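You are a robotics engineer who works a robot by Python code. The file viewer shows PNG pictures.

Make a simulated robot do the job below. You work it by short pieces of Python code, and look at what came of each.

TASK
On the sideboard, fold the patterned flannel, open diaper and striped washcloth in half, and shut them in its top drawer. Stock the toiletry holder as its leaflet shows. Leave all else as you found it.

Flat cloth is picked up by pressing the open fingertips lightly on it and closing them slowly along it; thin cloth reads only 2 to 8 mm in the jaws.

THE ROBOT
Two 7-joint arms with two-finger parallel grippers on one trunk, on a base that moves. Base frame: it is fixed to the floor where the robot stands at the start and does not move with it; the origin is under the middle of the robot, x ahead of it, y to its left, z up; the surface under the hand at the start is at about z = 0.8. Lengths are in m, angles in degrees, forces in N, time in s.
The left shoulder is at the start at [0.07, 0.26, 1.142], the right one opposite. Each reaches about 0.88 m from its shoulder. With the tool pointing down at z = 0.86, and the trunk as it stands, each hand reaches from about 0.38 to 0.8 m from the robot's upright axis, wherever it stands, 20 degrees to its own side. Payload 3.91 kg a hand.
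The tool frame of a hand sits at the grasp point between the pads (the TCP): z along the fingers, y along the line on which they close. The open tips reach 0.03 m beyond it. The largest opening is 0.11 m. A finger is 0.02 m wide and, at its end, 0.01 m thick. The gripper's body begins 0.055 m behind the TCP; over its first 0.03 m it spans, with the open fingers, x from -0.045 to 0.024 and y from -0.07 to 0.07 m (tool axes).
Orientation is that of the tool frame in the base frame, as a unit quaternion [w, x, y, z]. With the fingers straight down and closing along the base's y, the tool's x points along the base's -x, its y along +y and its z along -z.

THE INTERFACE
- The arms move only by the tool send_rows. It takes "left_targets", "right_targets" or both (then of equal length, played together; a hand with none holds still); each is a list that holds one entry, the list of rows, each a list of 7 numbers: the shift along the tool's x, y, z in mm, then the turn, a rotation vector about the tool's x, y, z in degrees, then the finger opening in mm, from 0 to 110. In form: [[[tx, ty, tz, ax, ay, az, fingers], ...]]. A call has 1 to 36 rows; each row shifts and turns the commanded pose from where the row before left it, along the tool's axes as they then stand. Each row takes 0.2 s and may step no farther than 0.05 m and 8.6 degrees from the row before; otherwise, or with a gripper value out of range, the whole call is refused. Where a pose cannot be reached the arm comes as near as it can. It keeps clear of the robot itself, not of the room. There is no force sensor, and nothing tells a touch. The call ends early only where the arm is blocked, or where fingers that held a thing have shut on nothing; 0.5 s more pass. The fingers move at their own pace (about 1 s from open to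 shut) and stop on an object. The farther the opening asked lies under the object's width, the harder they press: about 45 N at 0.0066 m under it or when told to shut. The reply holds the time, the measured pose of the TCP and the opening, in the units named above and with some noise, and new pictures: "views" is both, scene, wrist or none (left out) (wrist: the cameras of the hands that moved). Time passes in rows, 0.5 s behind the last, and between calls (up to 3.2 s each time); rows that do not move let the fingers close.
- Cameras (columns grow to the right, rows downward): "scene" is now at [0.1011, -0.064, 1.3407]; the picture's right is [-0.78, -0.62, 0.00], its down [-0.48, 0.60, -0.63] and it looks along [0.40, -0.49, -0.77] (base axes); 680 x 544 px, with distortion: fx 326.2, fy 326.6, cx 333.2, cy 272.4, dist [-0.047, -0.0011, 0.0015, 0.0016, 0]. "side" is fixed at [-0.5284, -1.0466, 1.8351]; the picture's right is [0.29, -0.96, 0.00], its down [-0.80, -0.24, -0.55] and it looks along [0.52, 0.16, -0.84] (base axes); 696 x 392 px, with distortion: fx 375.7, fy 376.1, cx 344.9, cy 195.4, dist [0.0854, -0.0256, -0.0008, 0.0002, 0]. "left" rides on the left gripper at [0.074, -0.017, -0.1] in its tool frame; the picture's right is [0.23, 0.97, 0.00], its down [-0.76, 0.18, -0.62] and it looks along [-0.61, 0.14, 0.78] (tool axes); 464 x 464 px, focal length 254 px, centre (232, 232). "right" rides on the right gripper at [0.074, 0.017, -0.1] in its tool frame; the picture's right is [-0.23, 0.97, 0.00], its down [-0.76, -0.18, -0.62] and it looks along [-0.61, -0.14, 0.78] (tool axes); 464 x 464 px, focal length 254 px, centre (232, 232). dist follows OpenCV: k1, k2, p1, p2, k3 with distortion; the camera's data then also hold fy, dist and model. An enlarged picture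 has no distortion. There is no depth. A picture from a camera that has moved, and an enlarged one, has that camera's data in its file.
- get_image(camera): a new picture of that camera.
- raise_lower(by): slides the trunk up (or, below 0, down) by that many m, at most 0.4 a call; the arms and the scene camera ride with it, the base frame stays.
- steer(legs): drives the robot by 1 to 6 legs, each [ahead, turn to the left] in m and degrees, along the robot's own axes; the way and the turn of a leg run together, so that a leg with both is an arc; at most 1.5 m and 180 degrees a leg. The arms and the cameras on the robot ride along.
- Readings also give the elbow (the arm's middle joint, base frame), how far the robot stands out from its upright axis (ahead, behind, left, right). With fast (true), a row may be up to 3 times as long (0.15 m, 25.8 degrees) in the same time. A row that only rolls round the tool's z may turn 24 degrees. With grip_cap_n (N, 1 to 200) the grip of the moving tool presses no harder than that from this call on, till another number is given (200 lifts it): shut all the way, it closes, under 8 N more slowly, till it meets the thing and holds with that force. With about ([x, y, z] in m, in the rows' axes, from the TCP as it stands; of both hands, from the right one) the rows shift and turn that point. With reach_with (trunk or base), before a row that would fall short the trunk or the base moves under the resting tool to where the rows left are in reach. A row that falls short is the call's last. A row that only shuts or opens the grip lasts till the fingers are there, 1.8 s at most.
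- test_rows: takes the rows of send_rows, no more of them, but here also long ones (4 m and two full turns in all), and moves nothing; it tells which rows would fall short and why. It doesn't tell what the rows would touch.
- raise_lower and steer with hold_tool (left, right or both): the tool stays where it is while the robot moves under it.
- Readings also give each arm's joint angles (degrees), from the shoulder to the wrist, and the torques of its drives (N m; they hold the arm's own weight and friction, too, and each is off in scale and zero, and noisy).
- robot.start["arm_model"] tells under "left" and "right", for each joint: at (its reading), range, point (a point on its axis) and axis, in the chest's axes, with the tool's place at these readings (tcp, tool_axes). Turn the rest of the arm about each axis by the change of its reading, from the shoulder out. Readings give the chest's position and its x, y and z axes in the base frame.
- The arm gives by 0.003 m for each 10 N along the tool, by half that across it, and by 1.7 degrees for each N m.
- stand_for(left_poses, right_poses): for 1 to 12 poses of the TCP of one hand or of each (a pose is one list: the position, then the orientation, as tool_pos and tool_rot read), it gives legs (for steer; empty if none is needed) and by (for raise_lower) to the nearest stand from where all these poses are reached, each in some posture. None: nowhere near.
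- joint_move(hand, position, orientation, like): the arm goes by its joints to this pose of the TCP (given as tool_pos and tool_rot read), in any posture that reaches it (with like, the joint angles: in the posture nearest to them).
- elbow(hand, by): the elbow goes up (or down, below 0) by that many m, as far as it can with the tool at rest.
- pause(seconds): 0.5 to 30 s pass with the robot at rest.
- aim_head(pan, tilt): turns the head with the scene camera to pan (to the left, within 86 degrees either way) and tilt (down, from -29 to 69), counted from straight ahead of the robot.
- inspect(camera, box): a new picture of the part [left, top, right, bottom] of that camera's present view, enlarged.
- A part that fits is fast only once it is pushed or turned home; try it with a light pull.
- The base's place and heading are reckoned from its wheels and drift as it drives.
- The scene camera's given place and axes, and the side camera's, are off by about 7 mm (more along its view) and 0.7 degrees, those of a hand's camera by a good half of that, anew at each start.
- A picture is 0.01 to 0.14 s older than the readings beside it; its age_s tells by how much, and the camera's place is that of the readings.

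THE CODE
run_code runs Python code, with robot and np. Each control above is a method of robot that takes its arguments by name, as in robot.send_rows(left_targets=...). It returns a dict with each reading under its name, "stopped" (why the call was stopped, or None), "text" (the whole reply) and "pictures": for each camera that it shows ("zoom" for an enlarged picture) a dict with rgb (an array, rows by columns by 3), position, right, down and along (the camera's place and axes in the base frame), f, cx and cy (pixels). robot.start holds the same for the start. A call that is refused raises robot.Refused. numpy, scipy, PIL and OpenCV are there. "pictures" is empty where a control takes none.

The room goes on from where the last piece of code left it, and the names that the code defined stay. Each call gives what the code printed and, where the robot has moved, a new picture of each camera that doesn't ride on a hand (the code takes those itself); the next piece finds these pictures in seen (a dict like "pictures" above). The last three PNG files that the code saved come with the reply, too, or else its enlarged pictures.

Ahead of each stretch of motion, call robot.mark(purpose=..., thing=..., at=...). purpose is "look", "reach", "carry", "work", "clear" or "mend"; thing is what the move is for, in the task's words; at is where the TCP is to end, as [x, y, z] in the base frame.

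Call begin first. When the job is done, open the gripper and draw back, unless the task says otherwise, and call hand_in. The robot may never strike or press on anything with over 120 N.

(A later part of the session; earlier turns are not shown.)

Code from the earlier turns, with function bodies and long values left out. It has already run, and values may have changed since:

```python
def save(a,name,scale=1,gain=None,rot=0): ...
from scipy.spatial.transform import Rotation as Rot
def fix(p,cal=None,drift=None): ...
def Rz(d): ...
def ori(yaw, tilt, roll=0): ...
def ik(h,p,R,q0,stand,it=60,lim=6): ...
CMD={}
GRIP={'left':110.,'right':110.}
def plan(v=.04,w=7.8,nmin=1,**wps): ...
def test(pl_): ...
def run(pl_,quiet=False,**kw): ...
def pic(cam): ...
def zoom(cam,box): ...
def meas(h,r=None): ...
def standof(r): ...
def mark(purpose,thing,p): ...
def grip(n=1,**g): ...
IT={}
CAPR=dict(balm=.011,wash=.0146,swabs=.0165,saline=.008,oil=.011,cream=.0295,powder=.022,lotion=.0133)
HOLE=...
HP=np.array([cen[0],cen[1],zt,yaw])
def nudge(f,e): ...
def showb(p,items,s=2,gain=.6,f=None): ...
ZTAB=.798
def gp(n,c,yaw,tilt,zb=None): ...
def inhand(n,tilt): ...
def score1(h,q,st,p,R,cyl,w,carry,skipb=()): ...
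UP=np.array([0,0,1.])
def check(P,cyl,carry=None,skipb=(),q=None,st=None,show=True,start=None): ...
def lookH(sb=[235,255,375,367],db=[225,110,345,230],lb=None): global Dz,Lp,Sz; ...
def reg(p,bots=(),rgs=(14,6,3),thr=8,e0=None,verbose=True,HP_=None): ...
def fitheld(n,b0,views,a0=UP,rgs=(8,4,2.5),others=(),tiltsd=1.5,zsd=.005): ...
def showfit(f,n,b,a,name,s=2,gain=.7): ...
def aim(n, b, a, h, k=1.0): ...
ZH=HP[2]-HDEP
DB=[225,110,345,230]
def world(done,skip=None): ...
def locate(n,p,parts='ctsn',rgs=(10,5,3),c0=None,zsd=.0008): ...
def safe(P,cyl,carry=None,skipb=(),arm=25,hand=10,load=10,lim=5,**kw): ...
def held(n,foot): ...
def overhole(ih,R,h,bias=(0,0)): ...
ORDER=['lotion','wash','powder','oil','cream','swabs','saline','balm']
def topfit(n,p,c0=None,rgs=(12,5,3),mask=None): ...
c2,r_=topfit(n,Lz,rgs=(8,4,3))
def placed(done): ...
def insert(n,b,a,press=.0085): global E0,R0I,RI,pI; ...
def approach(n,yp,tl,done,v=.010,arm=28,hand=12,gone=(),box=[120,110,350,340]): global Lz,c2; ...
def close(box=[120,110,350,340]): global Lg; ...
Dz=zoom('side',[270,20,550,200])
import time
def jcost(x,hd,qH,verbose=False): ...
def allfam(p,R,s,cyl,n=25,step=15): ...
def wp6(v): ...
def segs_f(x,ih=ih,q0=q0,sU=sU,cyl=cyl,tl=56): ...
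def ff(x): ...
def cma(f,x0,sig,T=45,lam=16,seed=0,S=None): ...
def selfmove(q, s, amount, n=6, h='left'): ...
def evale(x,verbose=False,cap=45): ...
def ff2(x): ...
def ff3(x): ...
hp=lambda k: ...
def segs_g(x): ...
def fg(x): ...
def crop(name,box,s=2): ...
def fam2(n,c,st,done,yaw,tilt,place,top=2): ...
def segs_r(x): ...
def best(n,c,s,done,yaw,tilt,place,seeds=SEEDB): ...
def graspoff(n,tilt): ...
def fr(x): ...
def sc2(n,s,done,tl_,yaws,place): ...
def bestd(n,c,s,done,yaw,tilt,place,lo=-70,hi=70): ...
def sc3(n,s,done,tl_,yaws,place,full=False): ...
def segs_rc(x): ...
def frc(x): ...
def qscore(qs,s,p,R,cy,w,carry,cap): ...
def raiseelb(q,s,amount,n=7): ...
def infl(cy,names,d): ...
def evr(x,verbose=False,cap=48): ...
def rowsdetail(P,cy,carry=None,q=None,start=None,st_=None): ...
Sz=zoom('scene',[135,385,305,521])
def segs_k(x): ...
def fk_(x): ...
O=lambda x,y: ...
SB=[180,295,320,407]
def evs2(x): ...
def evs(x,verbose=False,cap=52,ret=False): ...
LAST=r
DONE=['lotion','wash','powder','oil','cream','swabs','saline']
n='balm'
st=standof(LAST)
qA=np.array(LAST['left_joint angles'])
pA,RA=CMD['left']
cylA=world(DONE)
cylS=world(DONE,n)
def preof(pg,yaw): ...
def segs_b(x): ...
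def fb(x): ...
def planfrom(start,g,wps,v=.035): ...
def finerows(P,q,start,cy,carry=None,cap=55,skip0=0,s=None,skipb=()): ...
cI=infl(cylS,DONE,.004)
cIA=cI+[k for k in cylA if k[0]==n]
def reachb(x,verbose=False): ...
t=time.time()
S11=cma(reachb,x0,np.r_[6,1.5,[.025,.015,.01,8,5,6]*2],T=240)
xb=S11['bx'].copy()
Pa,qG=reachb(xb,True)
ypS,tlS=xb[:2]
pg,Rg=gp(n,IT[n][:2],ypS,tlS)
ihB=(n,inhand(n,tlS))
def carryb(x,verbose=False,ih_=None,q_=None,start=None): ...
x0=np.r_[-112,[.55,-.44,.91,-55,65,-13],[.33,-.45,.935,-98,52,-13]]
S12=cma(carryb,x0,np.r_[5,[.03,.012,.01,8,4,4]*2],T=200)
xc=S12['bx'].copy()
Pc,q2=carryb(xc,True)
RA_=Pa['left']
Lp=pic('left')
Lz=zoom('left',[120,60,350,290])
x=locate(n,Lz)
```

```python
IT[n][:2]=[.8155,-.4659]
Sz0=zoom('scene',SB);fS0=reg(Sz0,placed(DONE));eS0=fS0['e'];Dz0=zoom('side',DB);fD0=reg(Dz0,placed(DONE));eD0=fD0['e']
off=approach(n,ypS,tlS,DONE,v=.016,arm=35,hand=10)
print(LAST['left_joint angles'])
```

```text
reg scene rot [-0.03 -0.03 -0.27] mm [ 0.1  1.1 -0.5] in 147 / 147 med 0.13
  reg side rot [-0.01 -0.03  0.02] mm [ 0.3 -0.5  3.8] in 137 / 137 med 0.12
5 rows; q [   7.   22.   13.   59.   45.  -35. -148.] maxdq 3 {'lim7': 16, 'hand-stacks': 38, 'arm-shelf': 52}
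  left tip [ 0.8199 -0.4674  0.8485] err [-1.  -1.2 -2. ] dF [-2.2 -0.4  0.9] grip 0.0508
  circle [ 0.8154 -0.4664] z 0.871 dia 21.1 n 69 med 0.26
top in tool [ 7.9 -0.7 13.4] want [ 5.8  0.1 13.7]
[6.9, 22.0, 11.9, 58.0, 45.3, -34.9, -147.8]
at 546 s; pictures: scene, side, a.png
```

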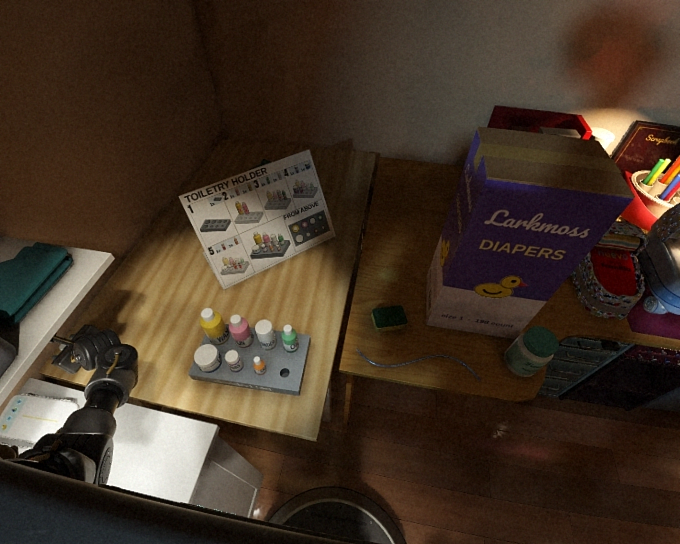

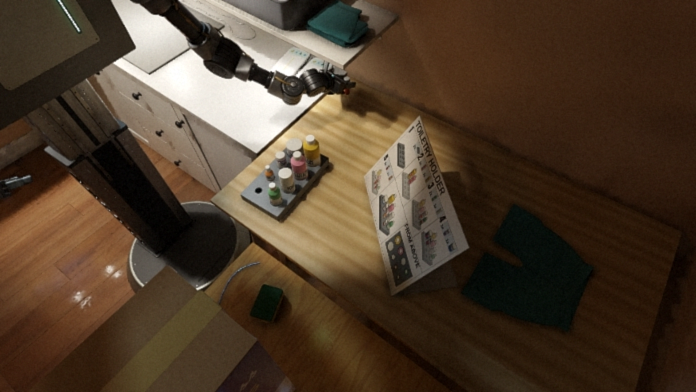

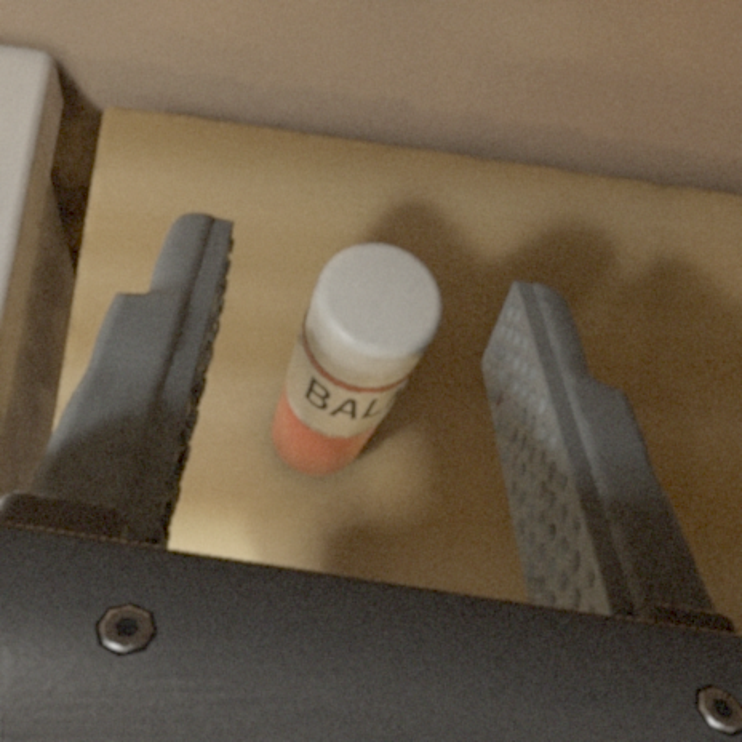

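```python
close();ih=held(n,[*c2[:2],ZTAB]);ih[1][0][1]=0;print(ih)
st=standof(LAST);qG=np.array(LAST['left_joint angles']);pg,Rg=CMD['left']
Pc,q2=carryb(xc,True,ih_=ih,q_=qG,start=(pg,Rg));rowsdetail(Pc,cylS,ih);test(Pc)
```

```text
grip 0.0204 err [-0.4 -1.2 -1.9] [6.9, 22.1, 12.0, 57.9, 45.1, -34.9, -147.6]
('balm', (array([-0.056 ,  0.    ,  0.0491]), array([ 0.8696, -0.0044, -0.4938])))
21 (42.0, 'arm-shelf') [ -13.   31.  -28.  114.   -6.  -26. -158.] (np.float64(31.51020544521083), 'lim7') [ -12.   28.  -29.  103.   -4.  -17. -161.]
0 [ 0.793 -0.464  0.888] [   5.   22.   12.   64.   48.  -38. -151.] {'arm-shelf': 46, 'load-tab': 1}
1 [ 0.768 -0.46   0.897] [  -1.   21.   11.   74.   48.  -39. -152.] {'arm-shelf': 38, 'load-tab': 14}
2 [ 0.738 -0.453  0.896] [  -8.   20.   10.   82.   44.  -37. -150.] {'arm-shelf': 40, 'load-tab': 20}
3 [ 0.706 -0.444  0.896] [ -14.   19.    9.   88.   40.  -33. -147.] {'arm-shelf': 50, 'load-tab': 20}
4 [ 0.674 -0.435  0.896] [ -20.   18.    8.   93.   38.  -28. -145.] {'load-tab': 20}
5 [ 0.641 -0.426  0.895] [ -24.   18.    5.   97.   36.  -23. -144.] {'load-tab': 21}
6 [ 0.609 -0.419  0.895] [ -28.   17.    3.   99.   35.  -18. -143.] {'load-tab': 21}
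7 [ 0.576 -0.414  0.895] [ -31.   17.    0.  100.   34.  -12. -143.] {'load-tab': 22}
8 [ 0.543 -0.411  0.895] [ -34.   17.   -2.  101.   32.   -6. -143.] {'load-tab': 23}
9 [ 0.51  -0.413  0.897] [ -35.   18.   -5.  105.   30.   -8. -146.] {'load-tab': 23}
10 [ 0.477 -0.418  0.901] [ -36.   19.   -7.  109.   28.  -12. -149.] {'load-tab': 25, 'load-holder': 24}
11 [ 0.445 -0.424  0.908] [ -36.   20.  -10.  113.   26.  -16. -151.] {'load-holder': 22}
12 [ 0.414 -0.432  0.915] [ -35.   20.  -12.  116.   24.  -21. -154.] {'load-holder': 20}
13 [ 0.383 -0.441  0.922] [ -34.   21.  -14.  119.   21.  -27. -156.] {'lim7': 16, 'load-holder': 20}
14 [ 0.352 -0.452  0.929] [ -31.   22.  -17.  122.   17.  -33. -156.] {'lim7': 16, 'load-holder': 20}
15 [ 0.324 -0.464  0.933] [ -27.   24.  -19.  123.   11.  -40. -152.] {'lim7': 17, 'load-holder': 21}
16 [ 0.303 -0.475  0.934] [ -25.   25.  -21.  121.    8.  -37. -154.] {'lim7': 18, 'load-holder': 21}
17 [ 0.284 -0.487  0.935] [ -22.   26.  -23.  120.    5.  -34. -156.] {'hand-saline': 24, 'lim7': 16, 'load-holder': 22}
18 [ 0.268 -0.499  0.935] [ -19.   28.  -25.  118.    1.  -31. -157.] {'hand-saline': 24, 'lim7': 15, 'load-holder': 22}
19 [ 0.257 -0.512  0.935] [ -15.   30.  -27.  115.   -4.  -28. -158.] {'arm-shelf': 49, 'hand-saline': 31, 'lim7': 14, 'load-holder': 23}
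20 [ 0.253 -0.519  0.935] [ -13.   31.  -28.  114.   -6.  -26. -158.] {'arm-shelf': 42, 'lim7': 14, 'load-holder': 24}
21 [ 0.253 -0.519  0.915] [ -13.   30.  -28.  110.   -5.  -23. -159.] {'arm-shelf': 44, 'hand-saline': 28, 'lim7': 13, 'load-holder': 4}
test: every row is in reach
at 548 s; pictures: scene, side, a.png
```

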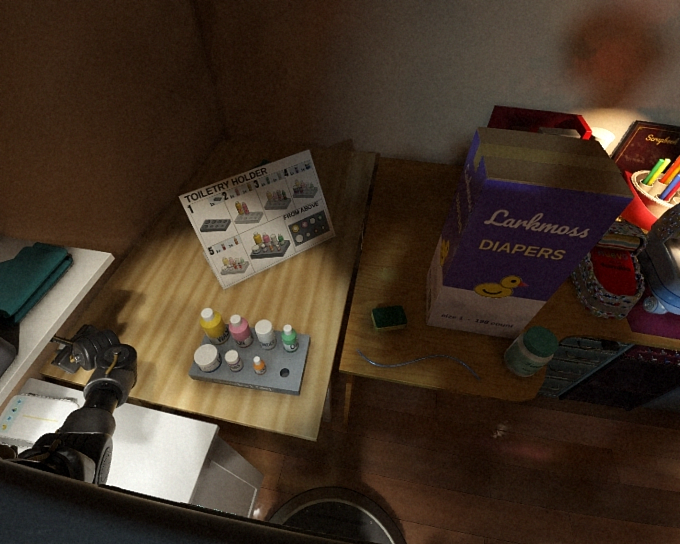

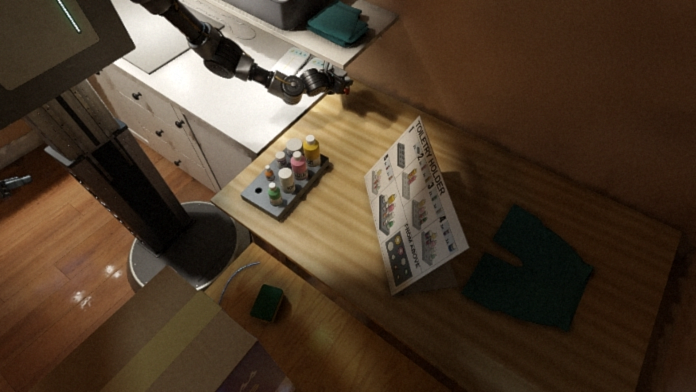

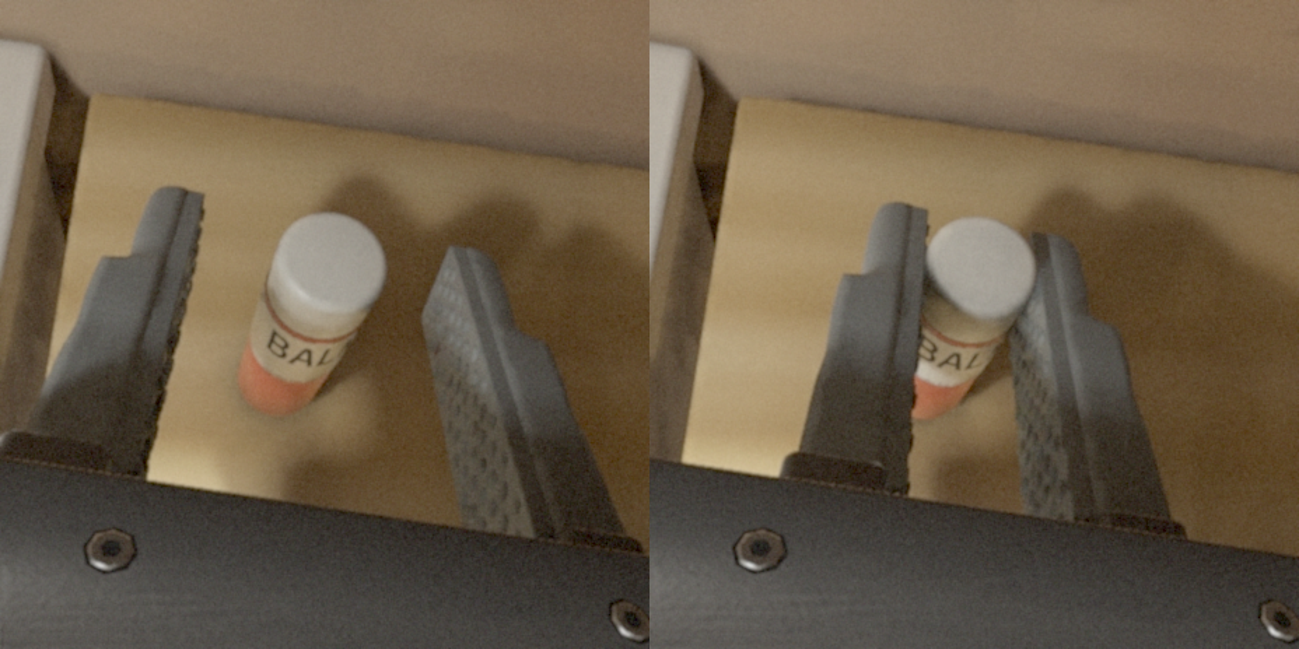

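```python
pq,Rq=Pc['left'][-1][:2];RC=Pc['left']
mark('carry','balm',pq);run({'left':RC[:15]},quiet=True);print(LAST['left_joint angles'],LAST['left_grip_width'])
safe({'left':RC[15:]},cylS,ih,skipb=('holder','tab'),arm=30,hand=14,load=14)
run({'left':RC[15:]},quiet=True);print(LAST['left_joint angles'],LAST['left_grip_width'])
lookH(sb=SB,db=DB)
p,R=meas('left');b0=p+R@ih[1][0];print(((b0-[*HOLE[n],HP[2]])*1000).round(1),R@ih[1][1])
```

```text
[-31.3, 20.5, -15.7, 121.4, 16.6, -33.2, -156.4] 0.0204
7 rows; q [ -13.   29.  -27.  110.   -6.  -23. -160.] maxdq 7 {'lim7': 12, 'hand-saline': 24, 'load-saline': 24, 'hand-swabs': 39, 'load-swabs': 40, 'arm-shelf': 46}
[-12.9, 29.5, -27.6, 109.8, -6.0, -22.8, -159.0] 0.0204
[-1.4 -0.2  8.1] [ 0.0067 -0.0059  1.    ]
at 553 s; pictures: scene, side, a.png, b.png, c.png
```

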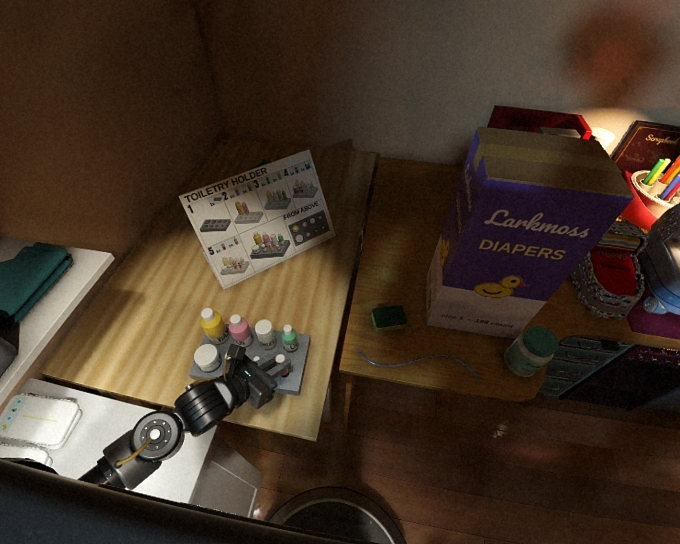

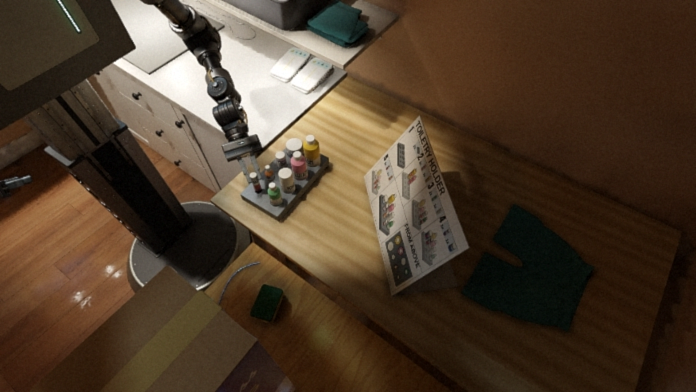

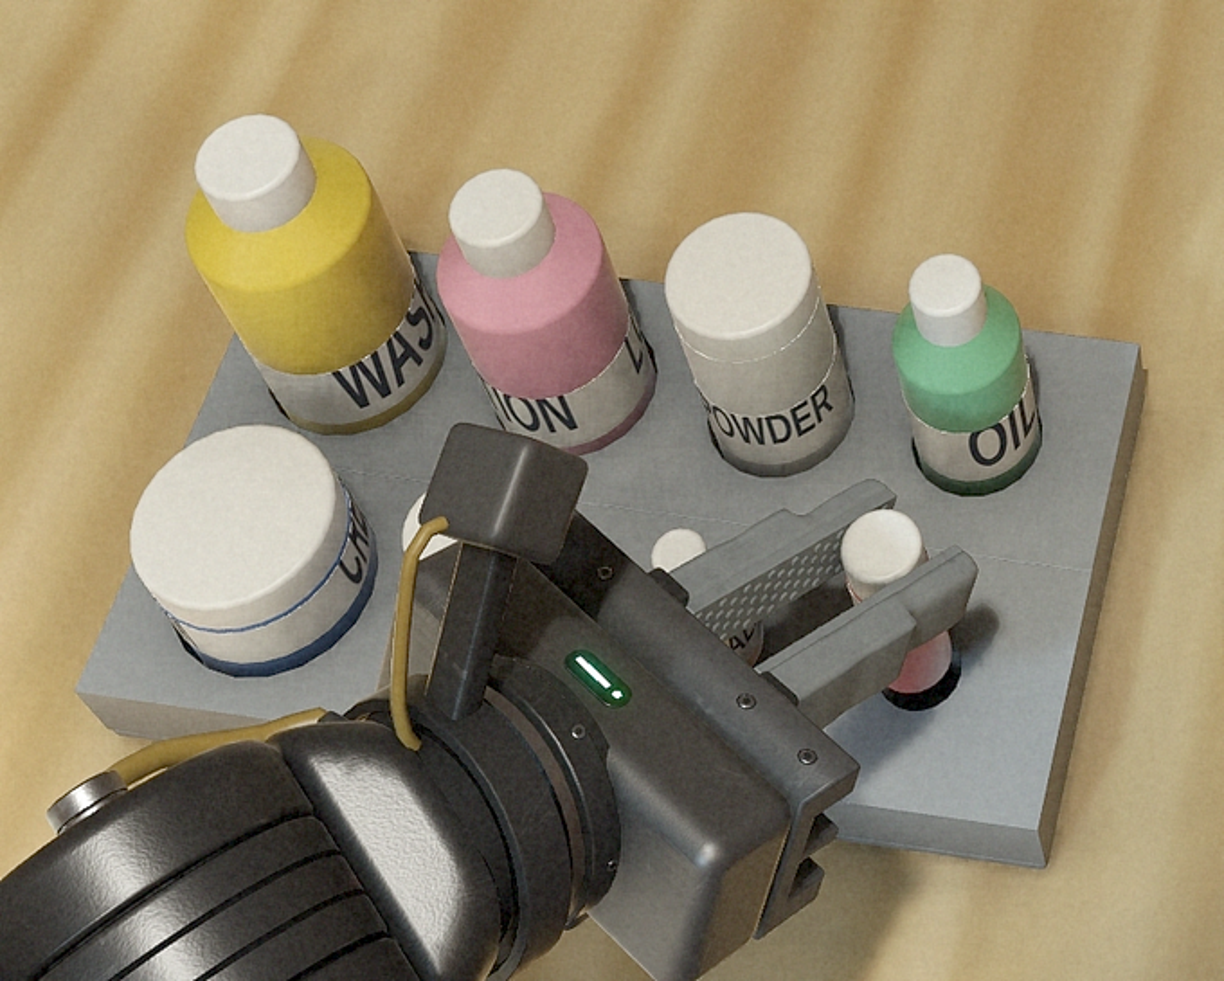

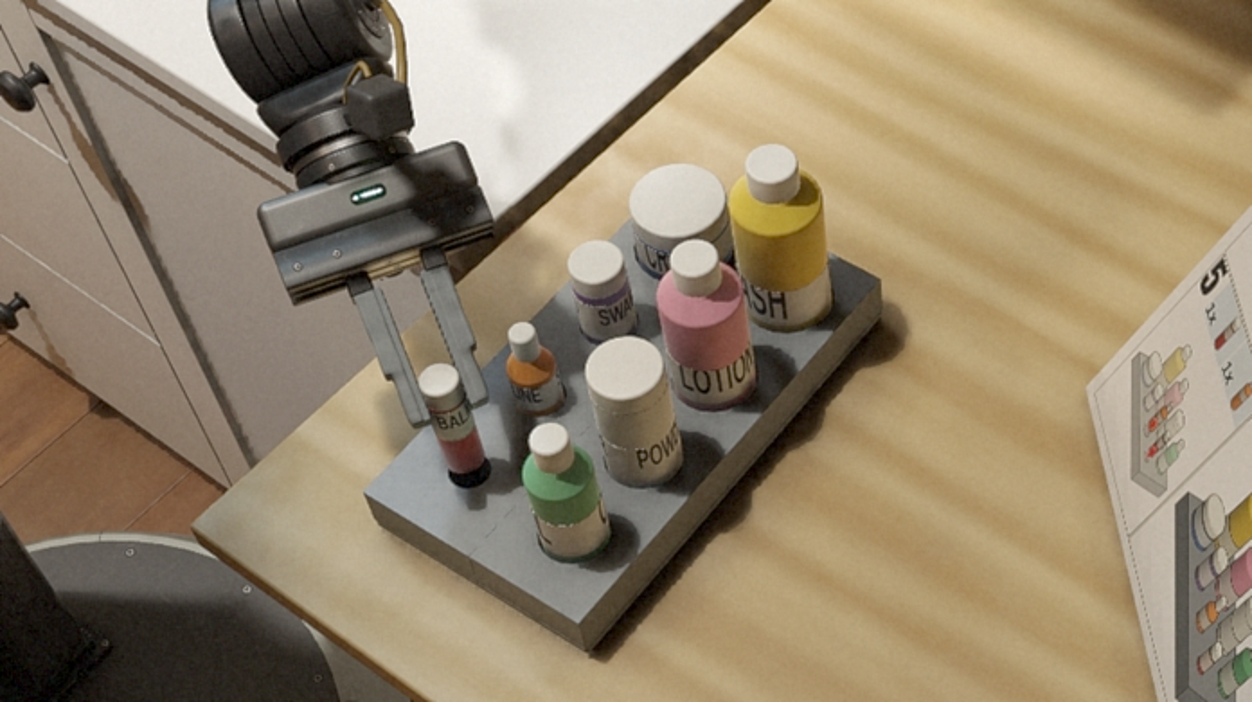

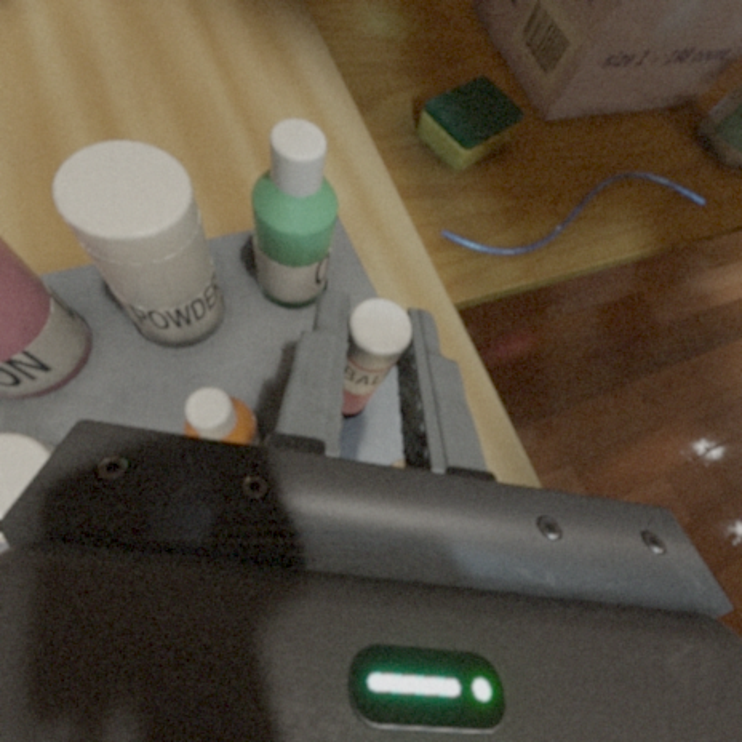

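```python
bots=[(n,b0)]+placed(DONE)
fS=reg(Sz,bots,e0=eS0,rgs=(5,3,2.5));fD=reg(Dz,bots,e0=eD0,rgs=(5,3,2.5))
b,a=fitheld(n,b0,[(fS,'ft'),(fD,'sft')],others=bots[1:])
b2,a2=fitheld(n,b0,[(nudge(fix(Sz),eS0),'ft'),(nudge(fix(Dz),eD0),'sft')],others=bots[1:])
Sz2=zoom('scene',[258,345,308,385]);showfit(nudge(fix(Sz2),fS['e']),n,b,a,'a.png',1.6)
Dz2=zoom('side',[238,165,278,201]);showfit(nudge(fix(Dz2),fD['e']),n,b,a,'b.png',1.6)
pI_,RI_=aim(n,b,a,0,.6);check({'left':[(pI_,RI_,23),(pI_-UP*.028,RI_,23),(pI_-UP*.028,RI_,32)]},cylS)
```

```text
reg scene rot [-0.04 -0.03 -0.26] mm [-0.1  1.3 -0.7] in 96 / 101 med 0.12
  reg side rot [-0.02 -0.04  0.03] mm [ 0.  -0.4  4.3] in 104 / 105 med 0.08
  foot-hole mm [0.4 0.7 8.9] lean deg [-0.1   0.26] sd [0.15 0.15 0.2 ] med 0.27
  foot-hole mm [0.4 0.6 9.1] lean deg [-0.11  0.26] sd [0.15 0.15 0.2 ] med 0.27
3 rows; q [ -12.   27.  -29.  103.   -5.  -17. -162.] maxdq 6 {'lim7': 10, 'hand-saline': 14, 'arm-shelf': 52}
at 553 s; pictures: a.png, b.png
```

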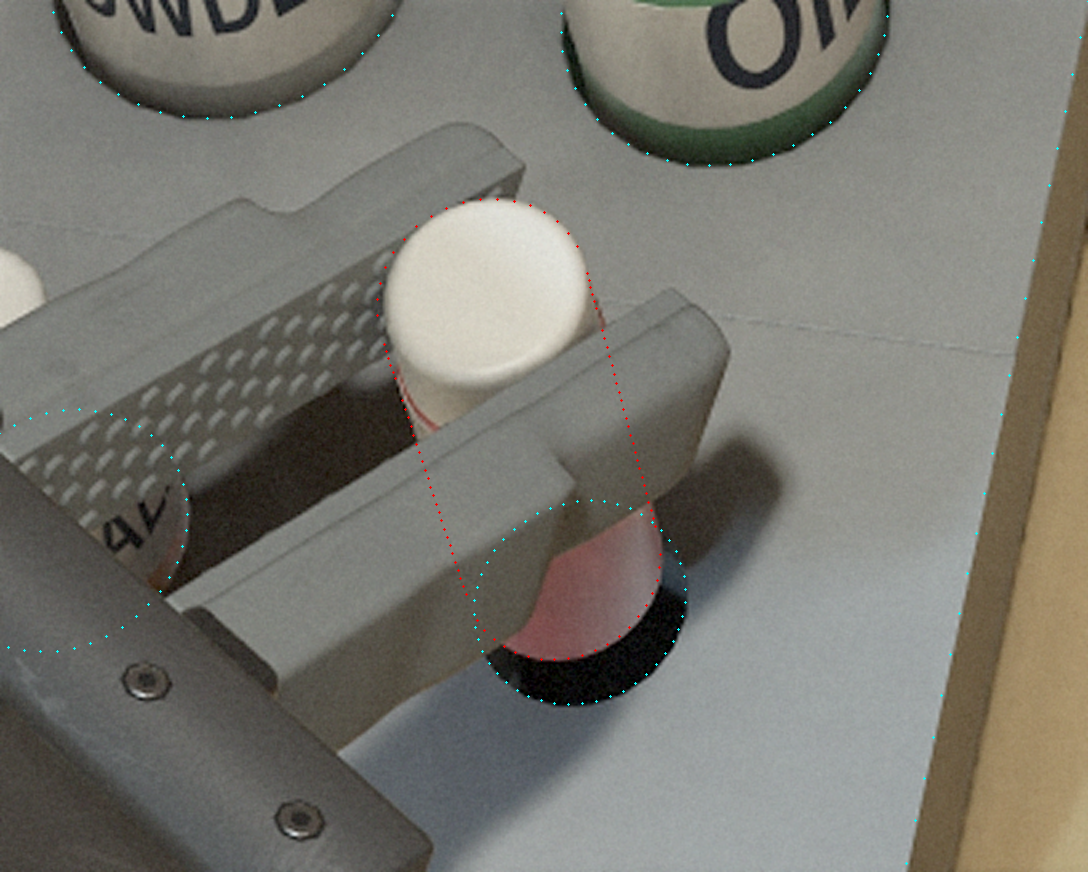

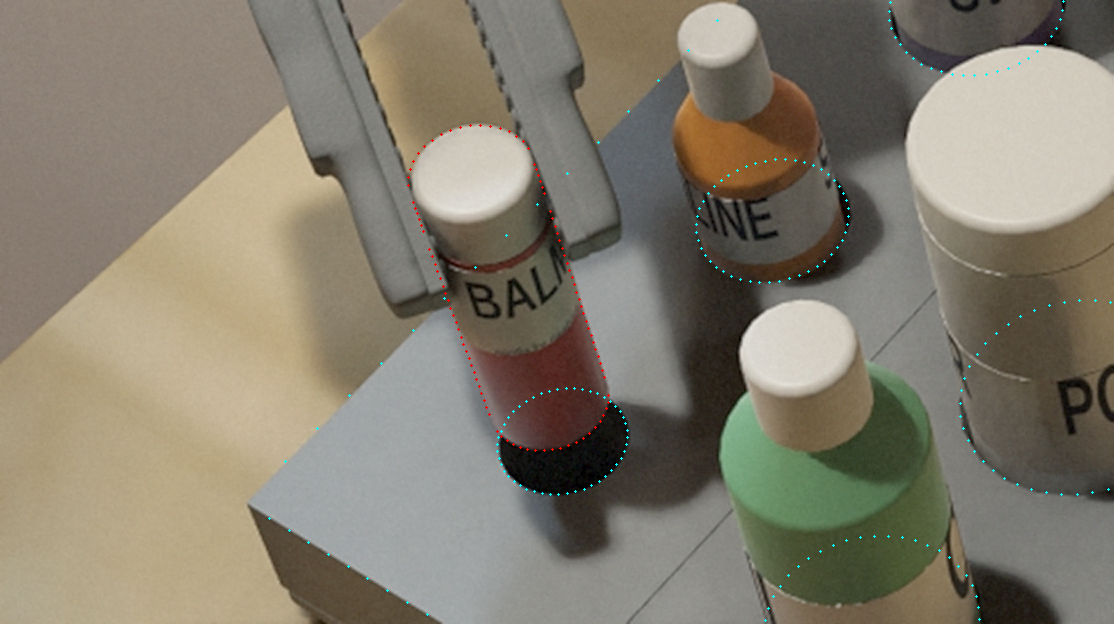

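```python
ft=insert(n,b,a,press=.0075);print(LAST['left_joint angles'],LAST['left_grip_width'])
lookH(sb=SB,db=DB)
```

```text
entered err [-0.2 -0.2 -0.2] dF [0.8 1.7 1.3]
pressed foot [ -0.1   0.2 -27.1] dF [ 3.6  8.1 24.2]
eased [ -0.3  -0.5 -26.8] [1.3 3.5 6.7]
[-12.2, 27.6, -29.0, 102.5, -4.5, -17.1, -161.1] 0.0204
at 556 s; pictures: scene, side, a.png, b.png, c.png
```

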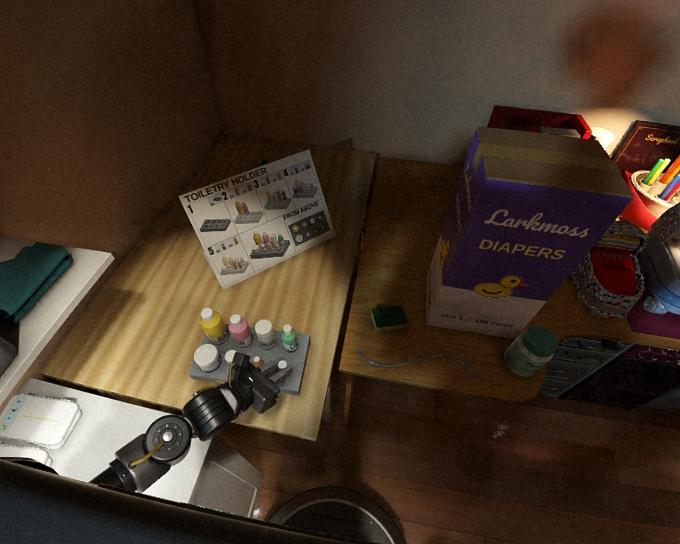

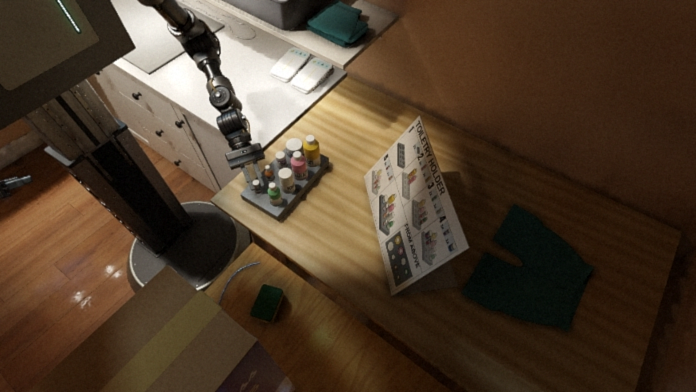

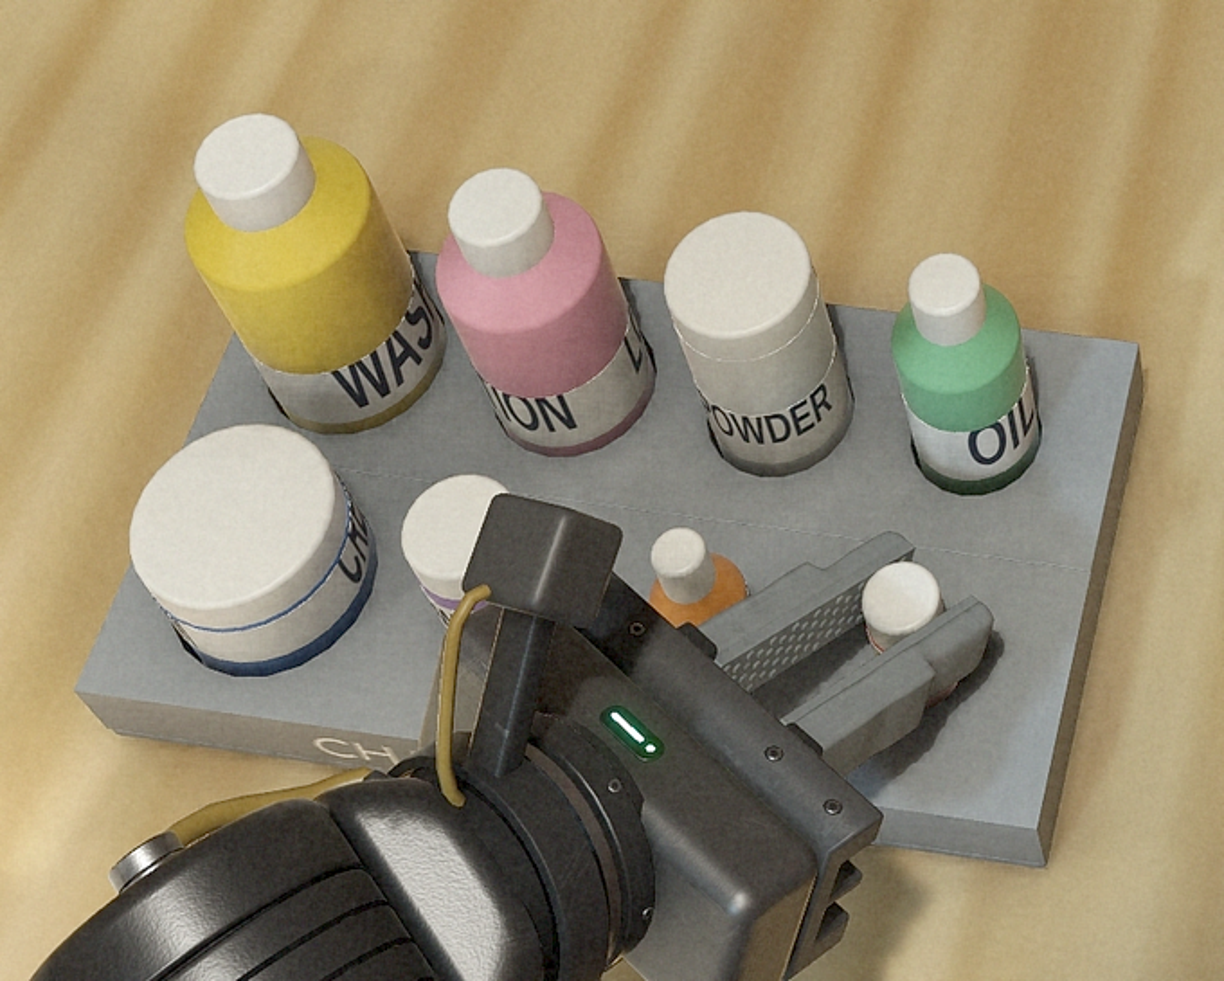

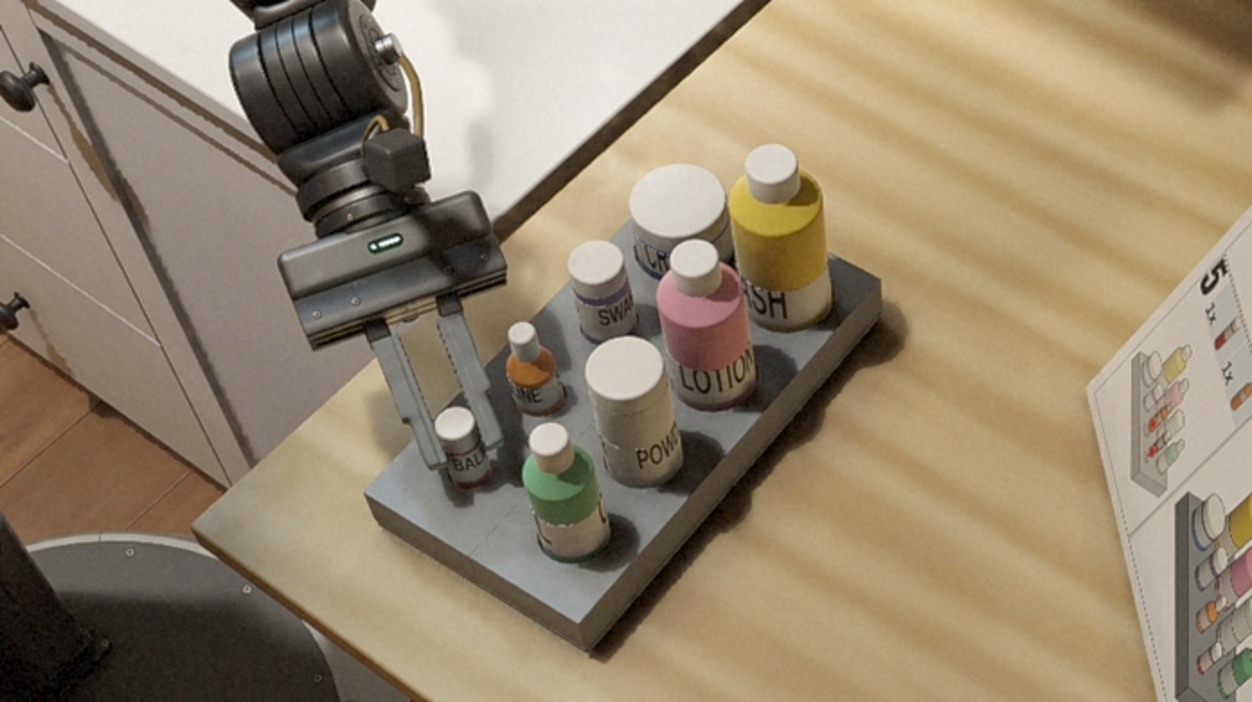

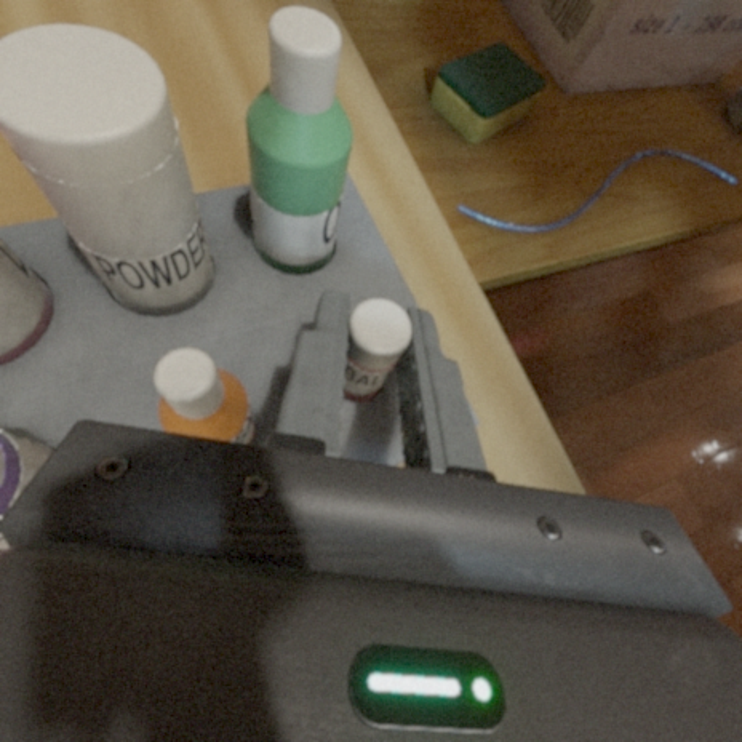

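```python
DONE=list(ORDER);cylA=world(DONE);st=standof(LAST);qA=np.array(LAST['left_joint angles']);pA,RA=CMD['left']
def fin(x,verbose=False):
    P=planfrom((pA,RA),32,[(pA+UP*.04-Rz(-118)@[.008,0,0],RA,32),(*wp6(x),70)]);c,m,q=finerows(P,qA,(pA,RA),cylA,skip0=2,cap=56)
    if verbose:print(len(P['left']),m,q.round());return P
    return c+max(0,x[1]*-1-.37)**2*2e4+max(0,.94-x[2])**2*2e4+max(0,x[0]-.36)**2*2e4
S13=cma(fin,[.3,-.37,.95,-100,45,-12],[.03,.01,.015,10,6,5],T=25);xf=S13['bx'];print(xf.round(3));Pf=fin(xf,True);rowsdetail(Pf,cylA)
```

```text
[  0.339  -0.368   0.949 -94.259  56.661 -20.473]
8 (np.float64(45.045089507652875), 'lim7') [ -46.   25.  -17.  129.   18.  -24. -150.]
0 [ 0.254 -0.519  0.896] [ -13.   29.  -29.  106.   -5.  -20. -160.] {'arm-shelf': 55, 'hand-balm': 14, 'lim7': 11}
1 [ 0.258 -0.51   0.922] [ -15.   30.  -27.  113.   -4.  -24. -158.] {'arm-shelf': 47, 'hand-balm': 15, 'lim7': 12}
2 [ 0.267 -0.494  0.933] [ -20.   29.  -25.  117.    1.  -27. -157.] {'arm-shelf': 50, 'hand-saline': 21, 'lim7': 14}
3 [ 0.28  -0.471  0.94 ] [ -25.   27.  -23.  121.    6.  -29. -156.] {'arm-shelf': 59, 'hand-saline': 22, 'lim7': 15}
4 [ 0.297 -0.442  0.946] [ -32.   26.  -21.  124.   10.  -28. -155.] {'lim7': 16}
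5 [ 0.314 -0.412  0.948] [ -37.   25.  -19.  127.   14.  -27. -154.] {'lim7': 17, 'lim4': 17}
6 [ 0.33  -0.383  0.949] [ -43.   25.  -18.  128.   16.  -25. -151.] {'lim4': 16}
7 [ 0.339 -0.368  0.949] [ -46.   25.  -17.  129.   18.  -24. -150.] {'lim4': 15}
at 556 s; pictures: none, as the robot has not moved
```

```python
mark('clear','balm',xf[:3])
run(grip(left=32),quiet=True);test(Pf);run(Pf,quiet=True);print(LAST['left_joint angles'],LAST['left_grip_width'],LAST['right_grip_width'],meas('left')[0].round(3))
Sz=zoom('scene',SB);save(Sz['rgb'],'a.png',1.7,.7)
Lf=zoom('scene',[175,145,345,290]);save(Lf['rgb'],'b.png',1.9,.55)
Dz=zoom('side',DB);save(Dz['rgb'],'c.png',1.7,.7)
fS=reg(Sz,placed(DONE),e0=eS0,rgs=(5,3,2.5));fD=reg(Dz,placed(DONE),e0=eD0,rgs=(5,3,2.5))
for k in DONE:
    print(k,end='');oth=[x for x in placed(DONE) if x[0]!=k];fitheld(k,np.array([*HOLE[k],ZH]),[(fS,'t'),(fD,'t')],others=oth,tiltsd=1.0,rgs=(5,3,2.5))
```

```text
test: every row is in reach
[-45.8, 24.8, -16.1, 128.6, 16.8, -23.6, -150.0] 0.0699 0.0397 [ 0.338 -0.37   0.949]
  reg scene rot [-0.06 -0.03 -0.26] mm [ 0.   1.5 -1.4] in 98 / 98 med 0.11
  reg side rot [-0.02 -0.03  0.  ] mm [ 0.2 -0.5  4.4] in 84 / 84 med 0.05
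lotion  foot-hole mm [  0.1   1.2 -27.8] lean deg [-0.14 -0.02] sd [2.12 2.06 0.29] med 0.2
wash  foot-hole mm [ -0.3   0.7 -27.6] lean deg [-0.24 -0.02] sd [2.24 2.16 0.3 ] med 0.15
powder  foot-hole mm [  0.3  -0.1 -25.8] lean deg [-0.37  0.09] sd [1.63 1.55 0.31] med 0.28
oil  foot-hole mm [  0.4  -0.6 -26.6] lean deg [-0.16  0.05] sd [1.9  1.86 0.29] med 0.25
cream  foot-hole mm [  0.8  -0.8 -26.1] lean deg [-0.71 -0.02] sd [0.91 0.81 0.38] med 0.29
swabs  foot-hole mm [  0.1  -0.  -28. ] lean deg [-0.37  0.01] sd [1.32 1.26 0.34] med 0.3
saline  foot-hole mm [ -0.9   0.1 -25.6] lean deg [-0.17  0.02] sd [1.42 1.39 0.32] med 0.27
balm  foot-hole mm [ -0.1  -0.7 -28.2] lean deg [-0.19  0.02] sd [1.21 1.18 0.32] med 0.26
at 559 s; pictures: scene, side, a.png, b.png, c.png
```

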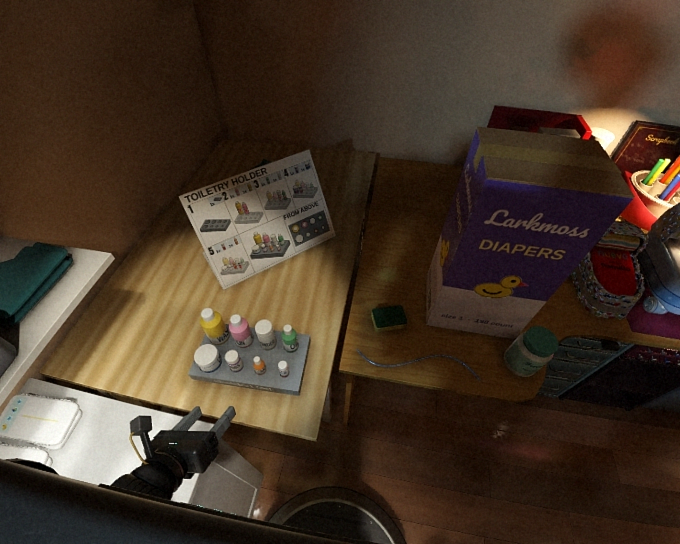

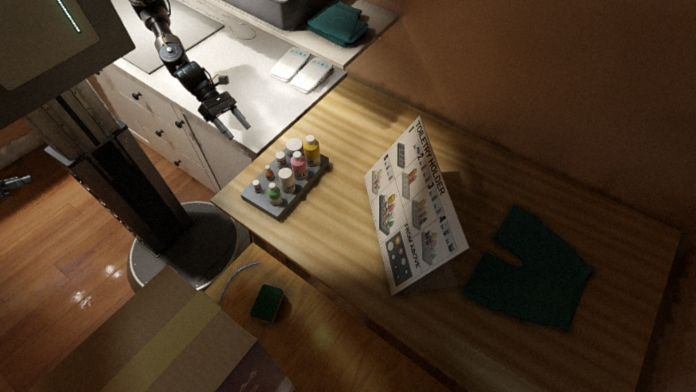

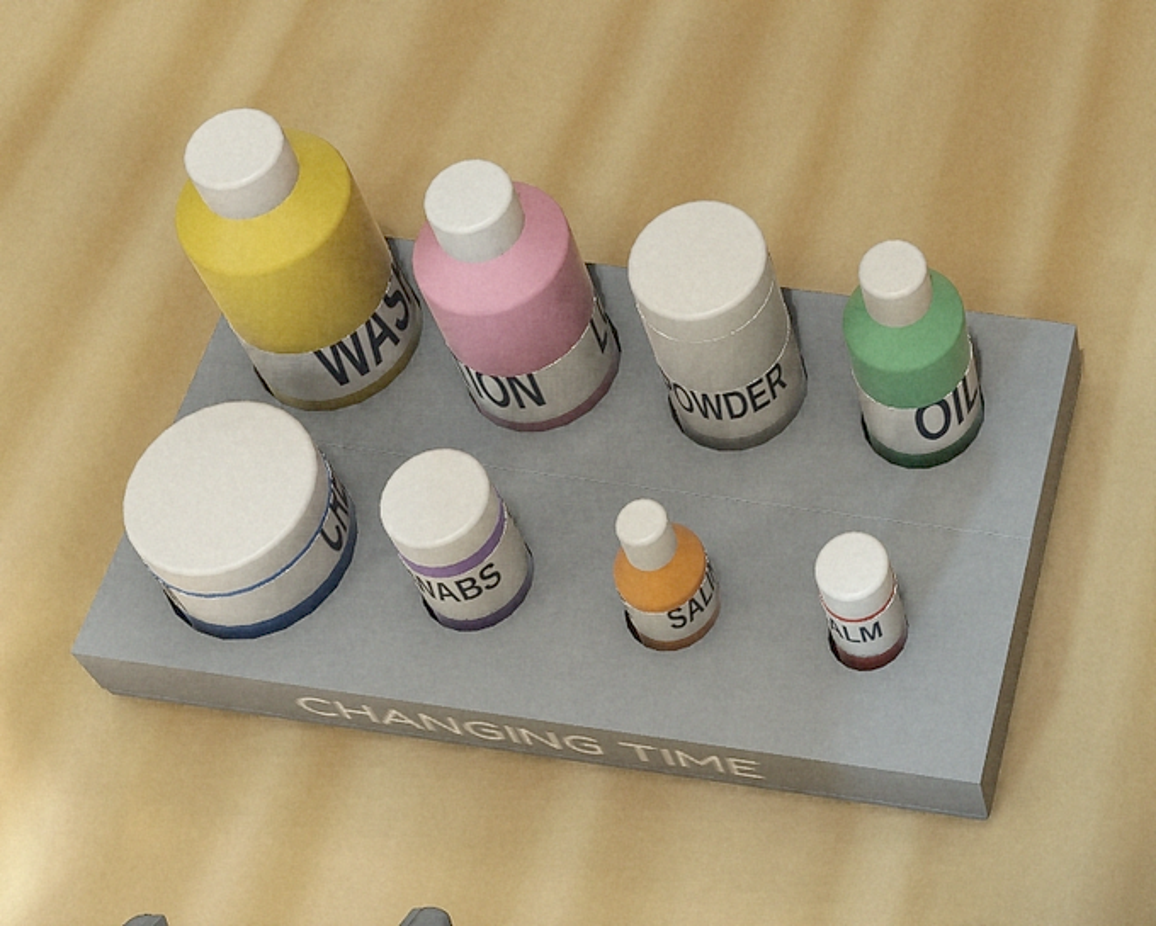

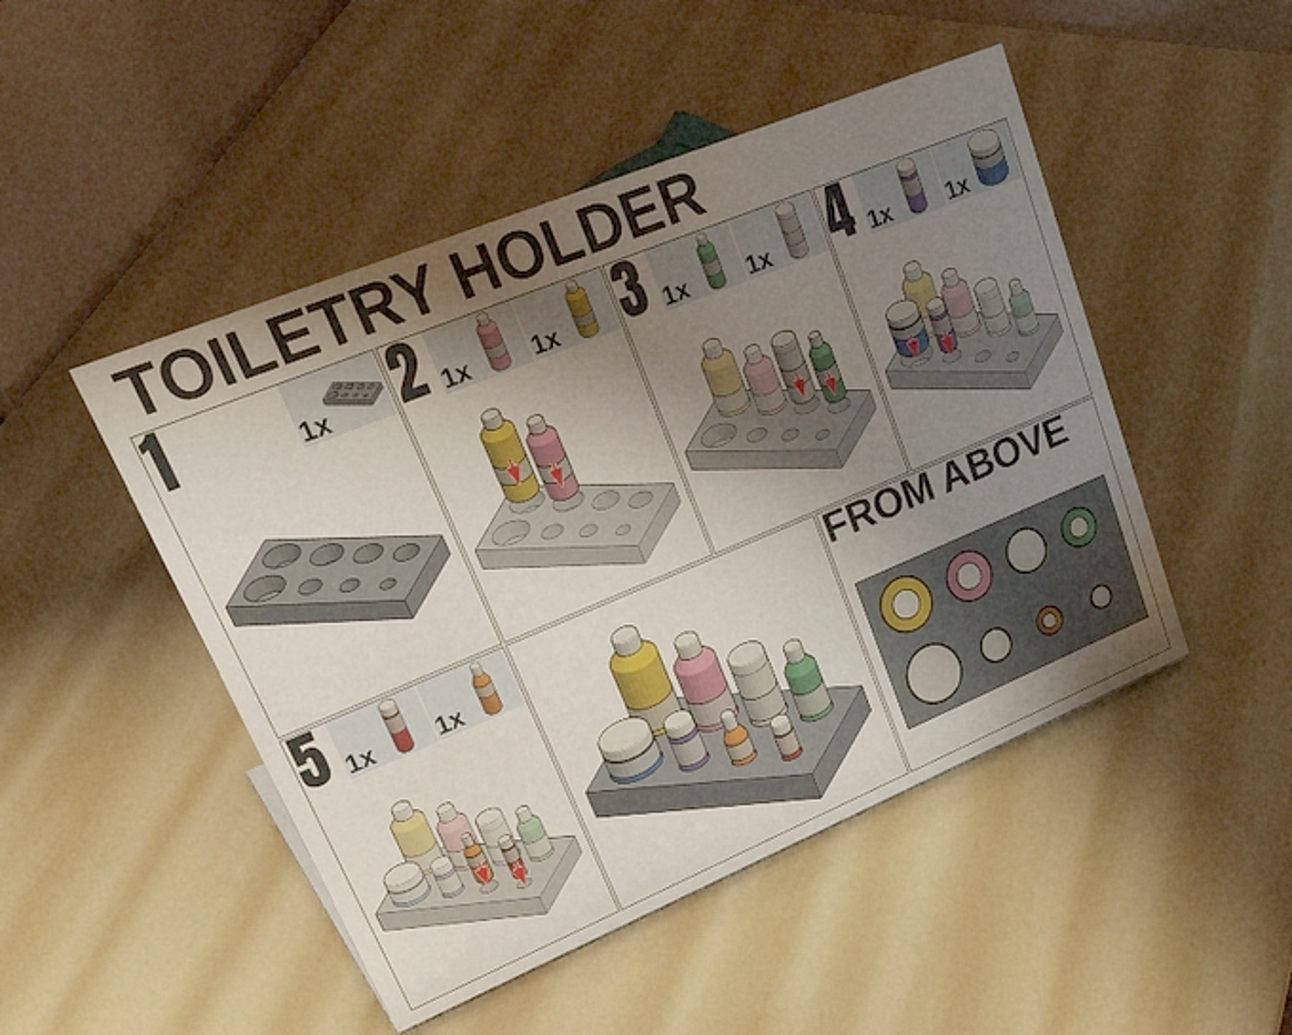

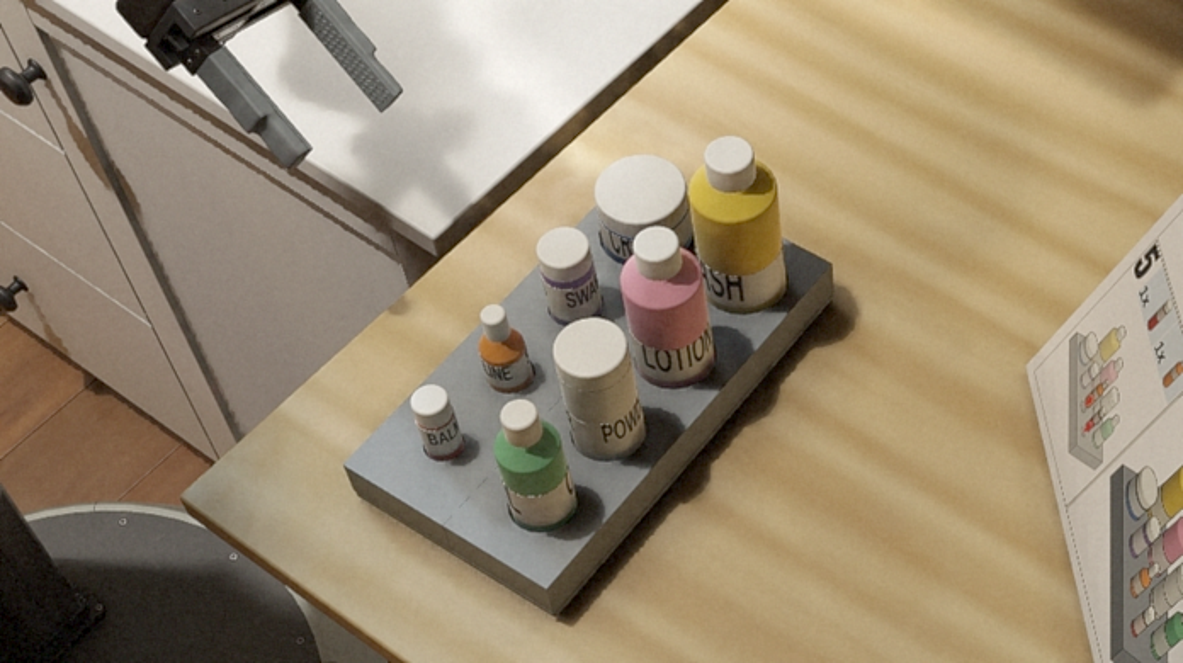

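```python
s0=robot.start['pictures']['side']['rgb'];s1=pic('side')['rgb']
save(np.vstack([s0,s1]),'a.png',1.8,.6)
Z=zoom('side',[90,0,290,200]);save(Z['rgb'],'b.png',1.7,.6)
Z=pic('right');save(Z['rgb'],'c.png',1.6,.55)
```

```text
at 559 s; pictures: a.png, b.png, c.png
```

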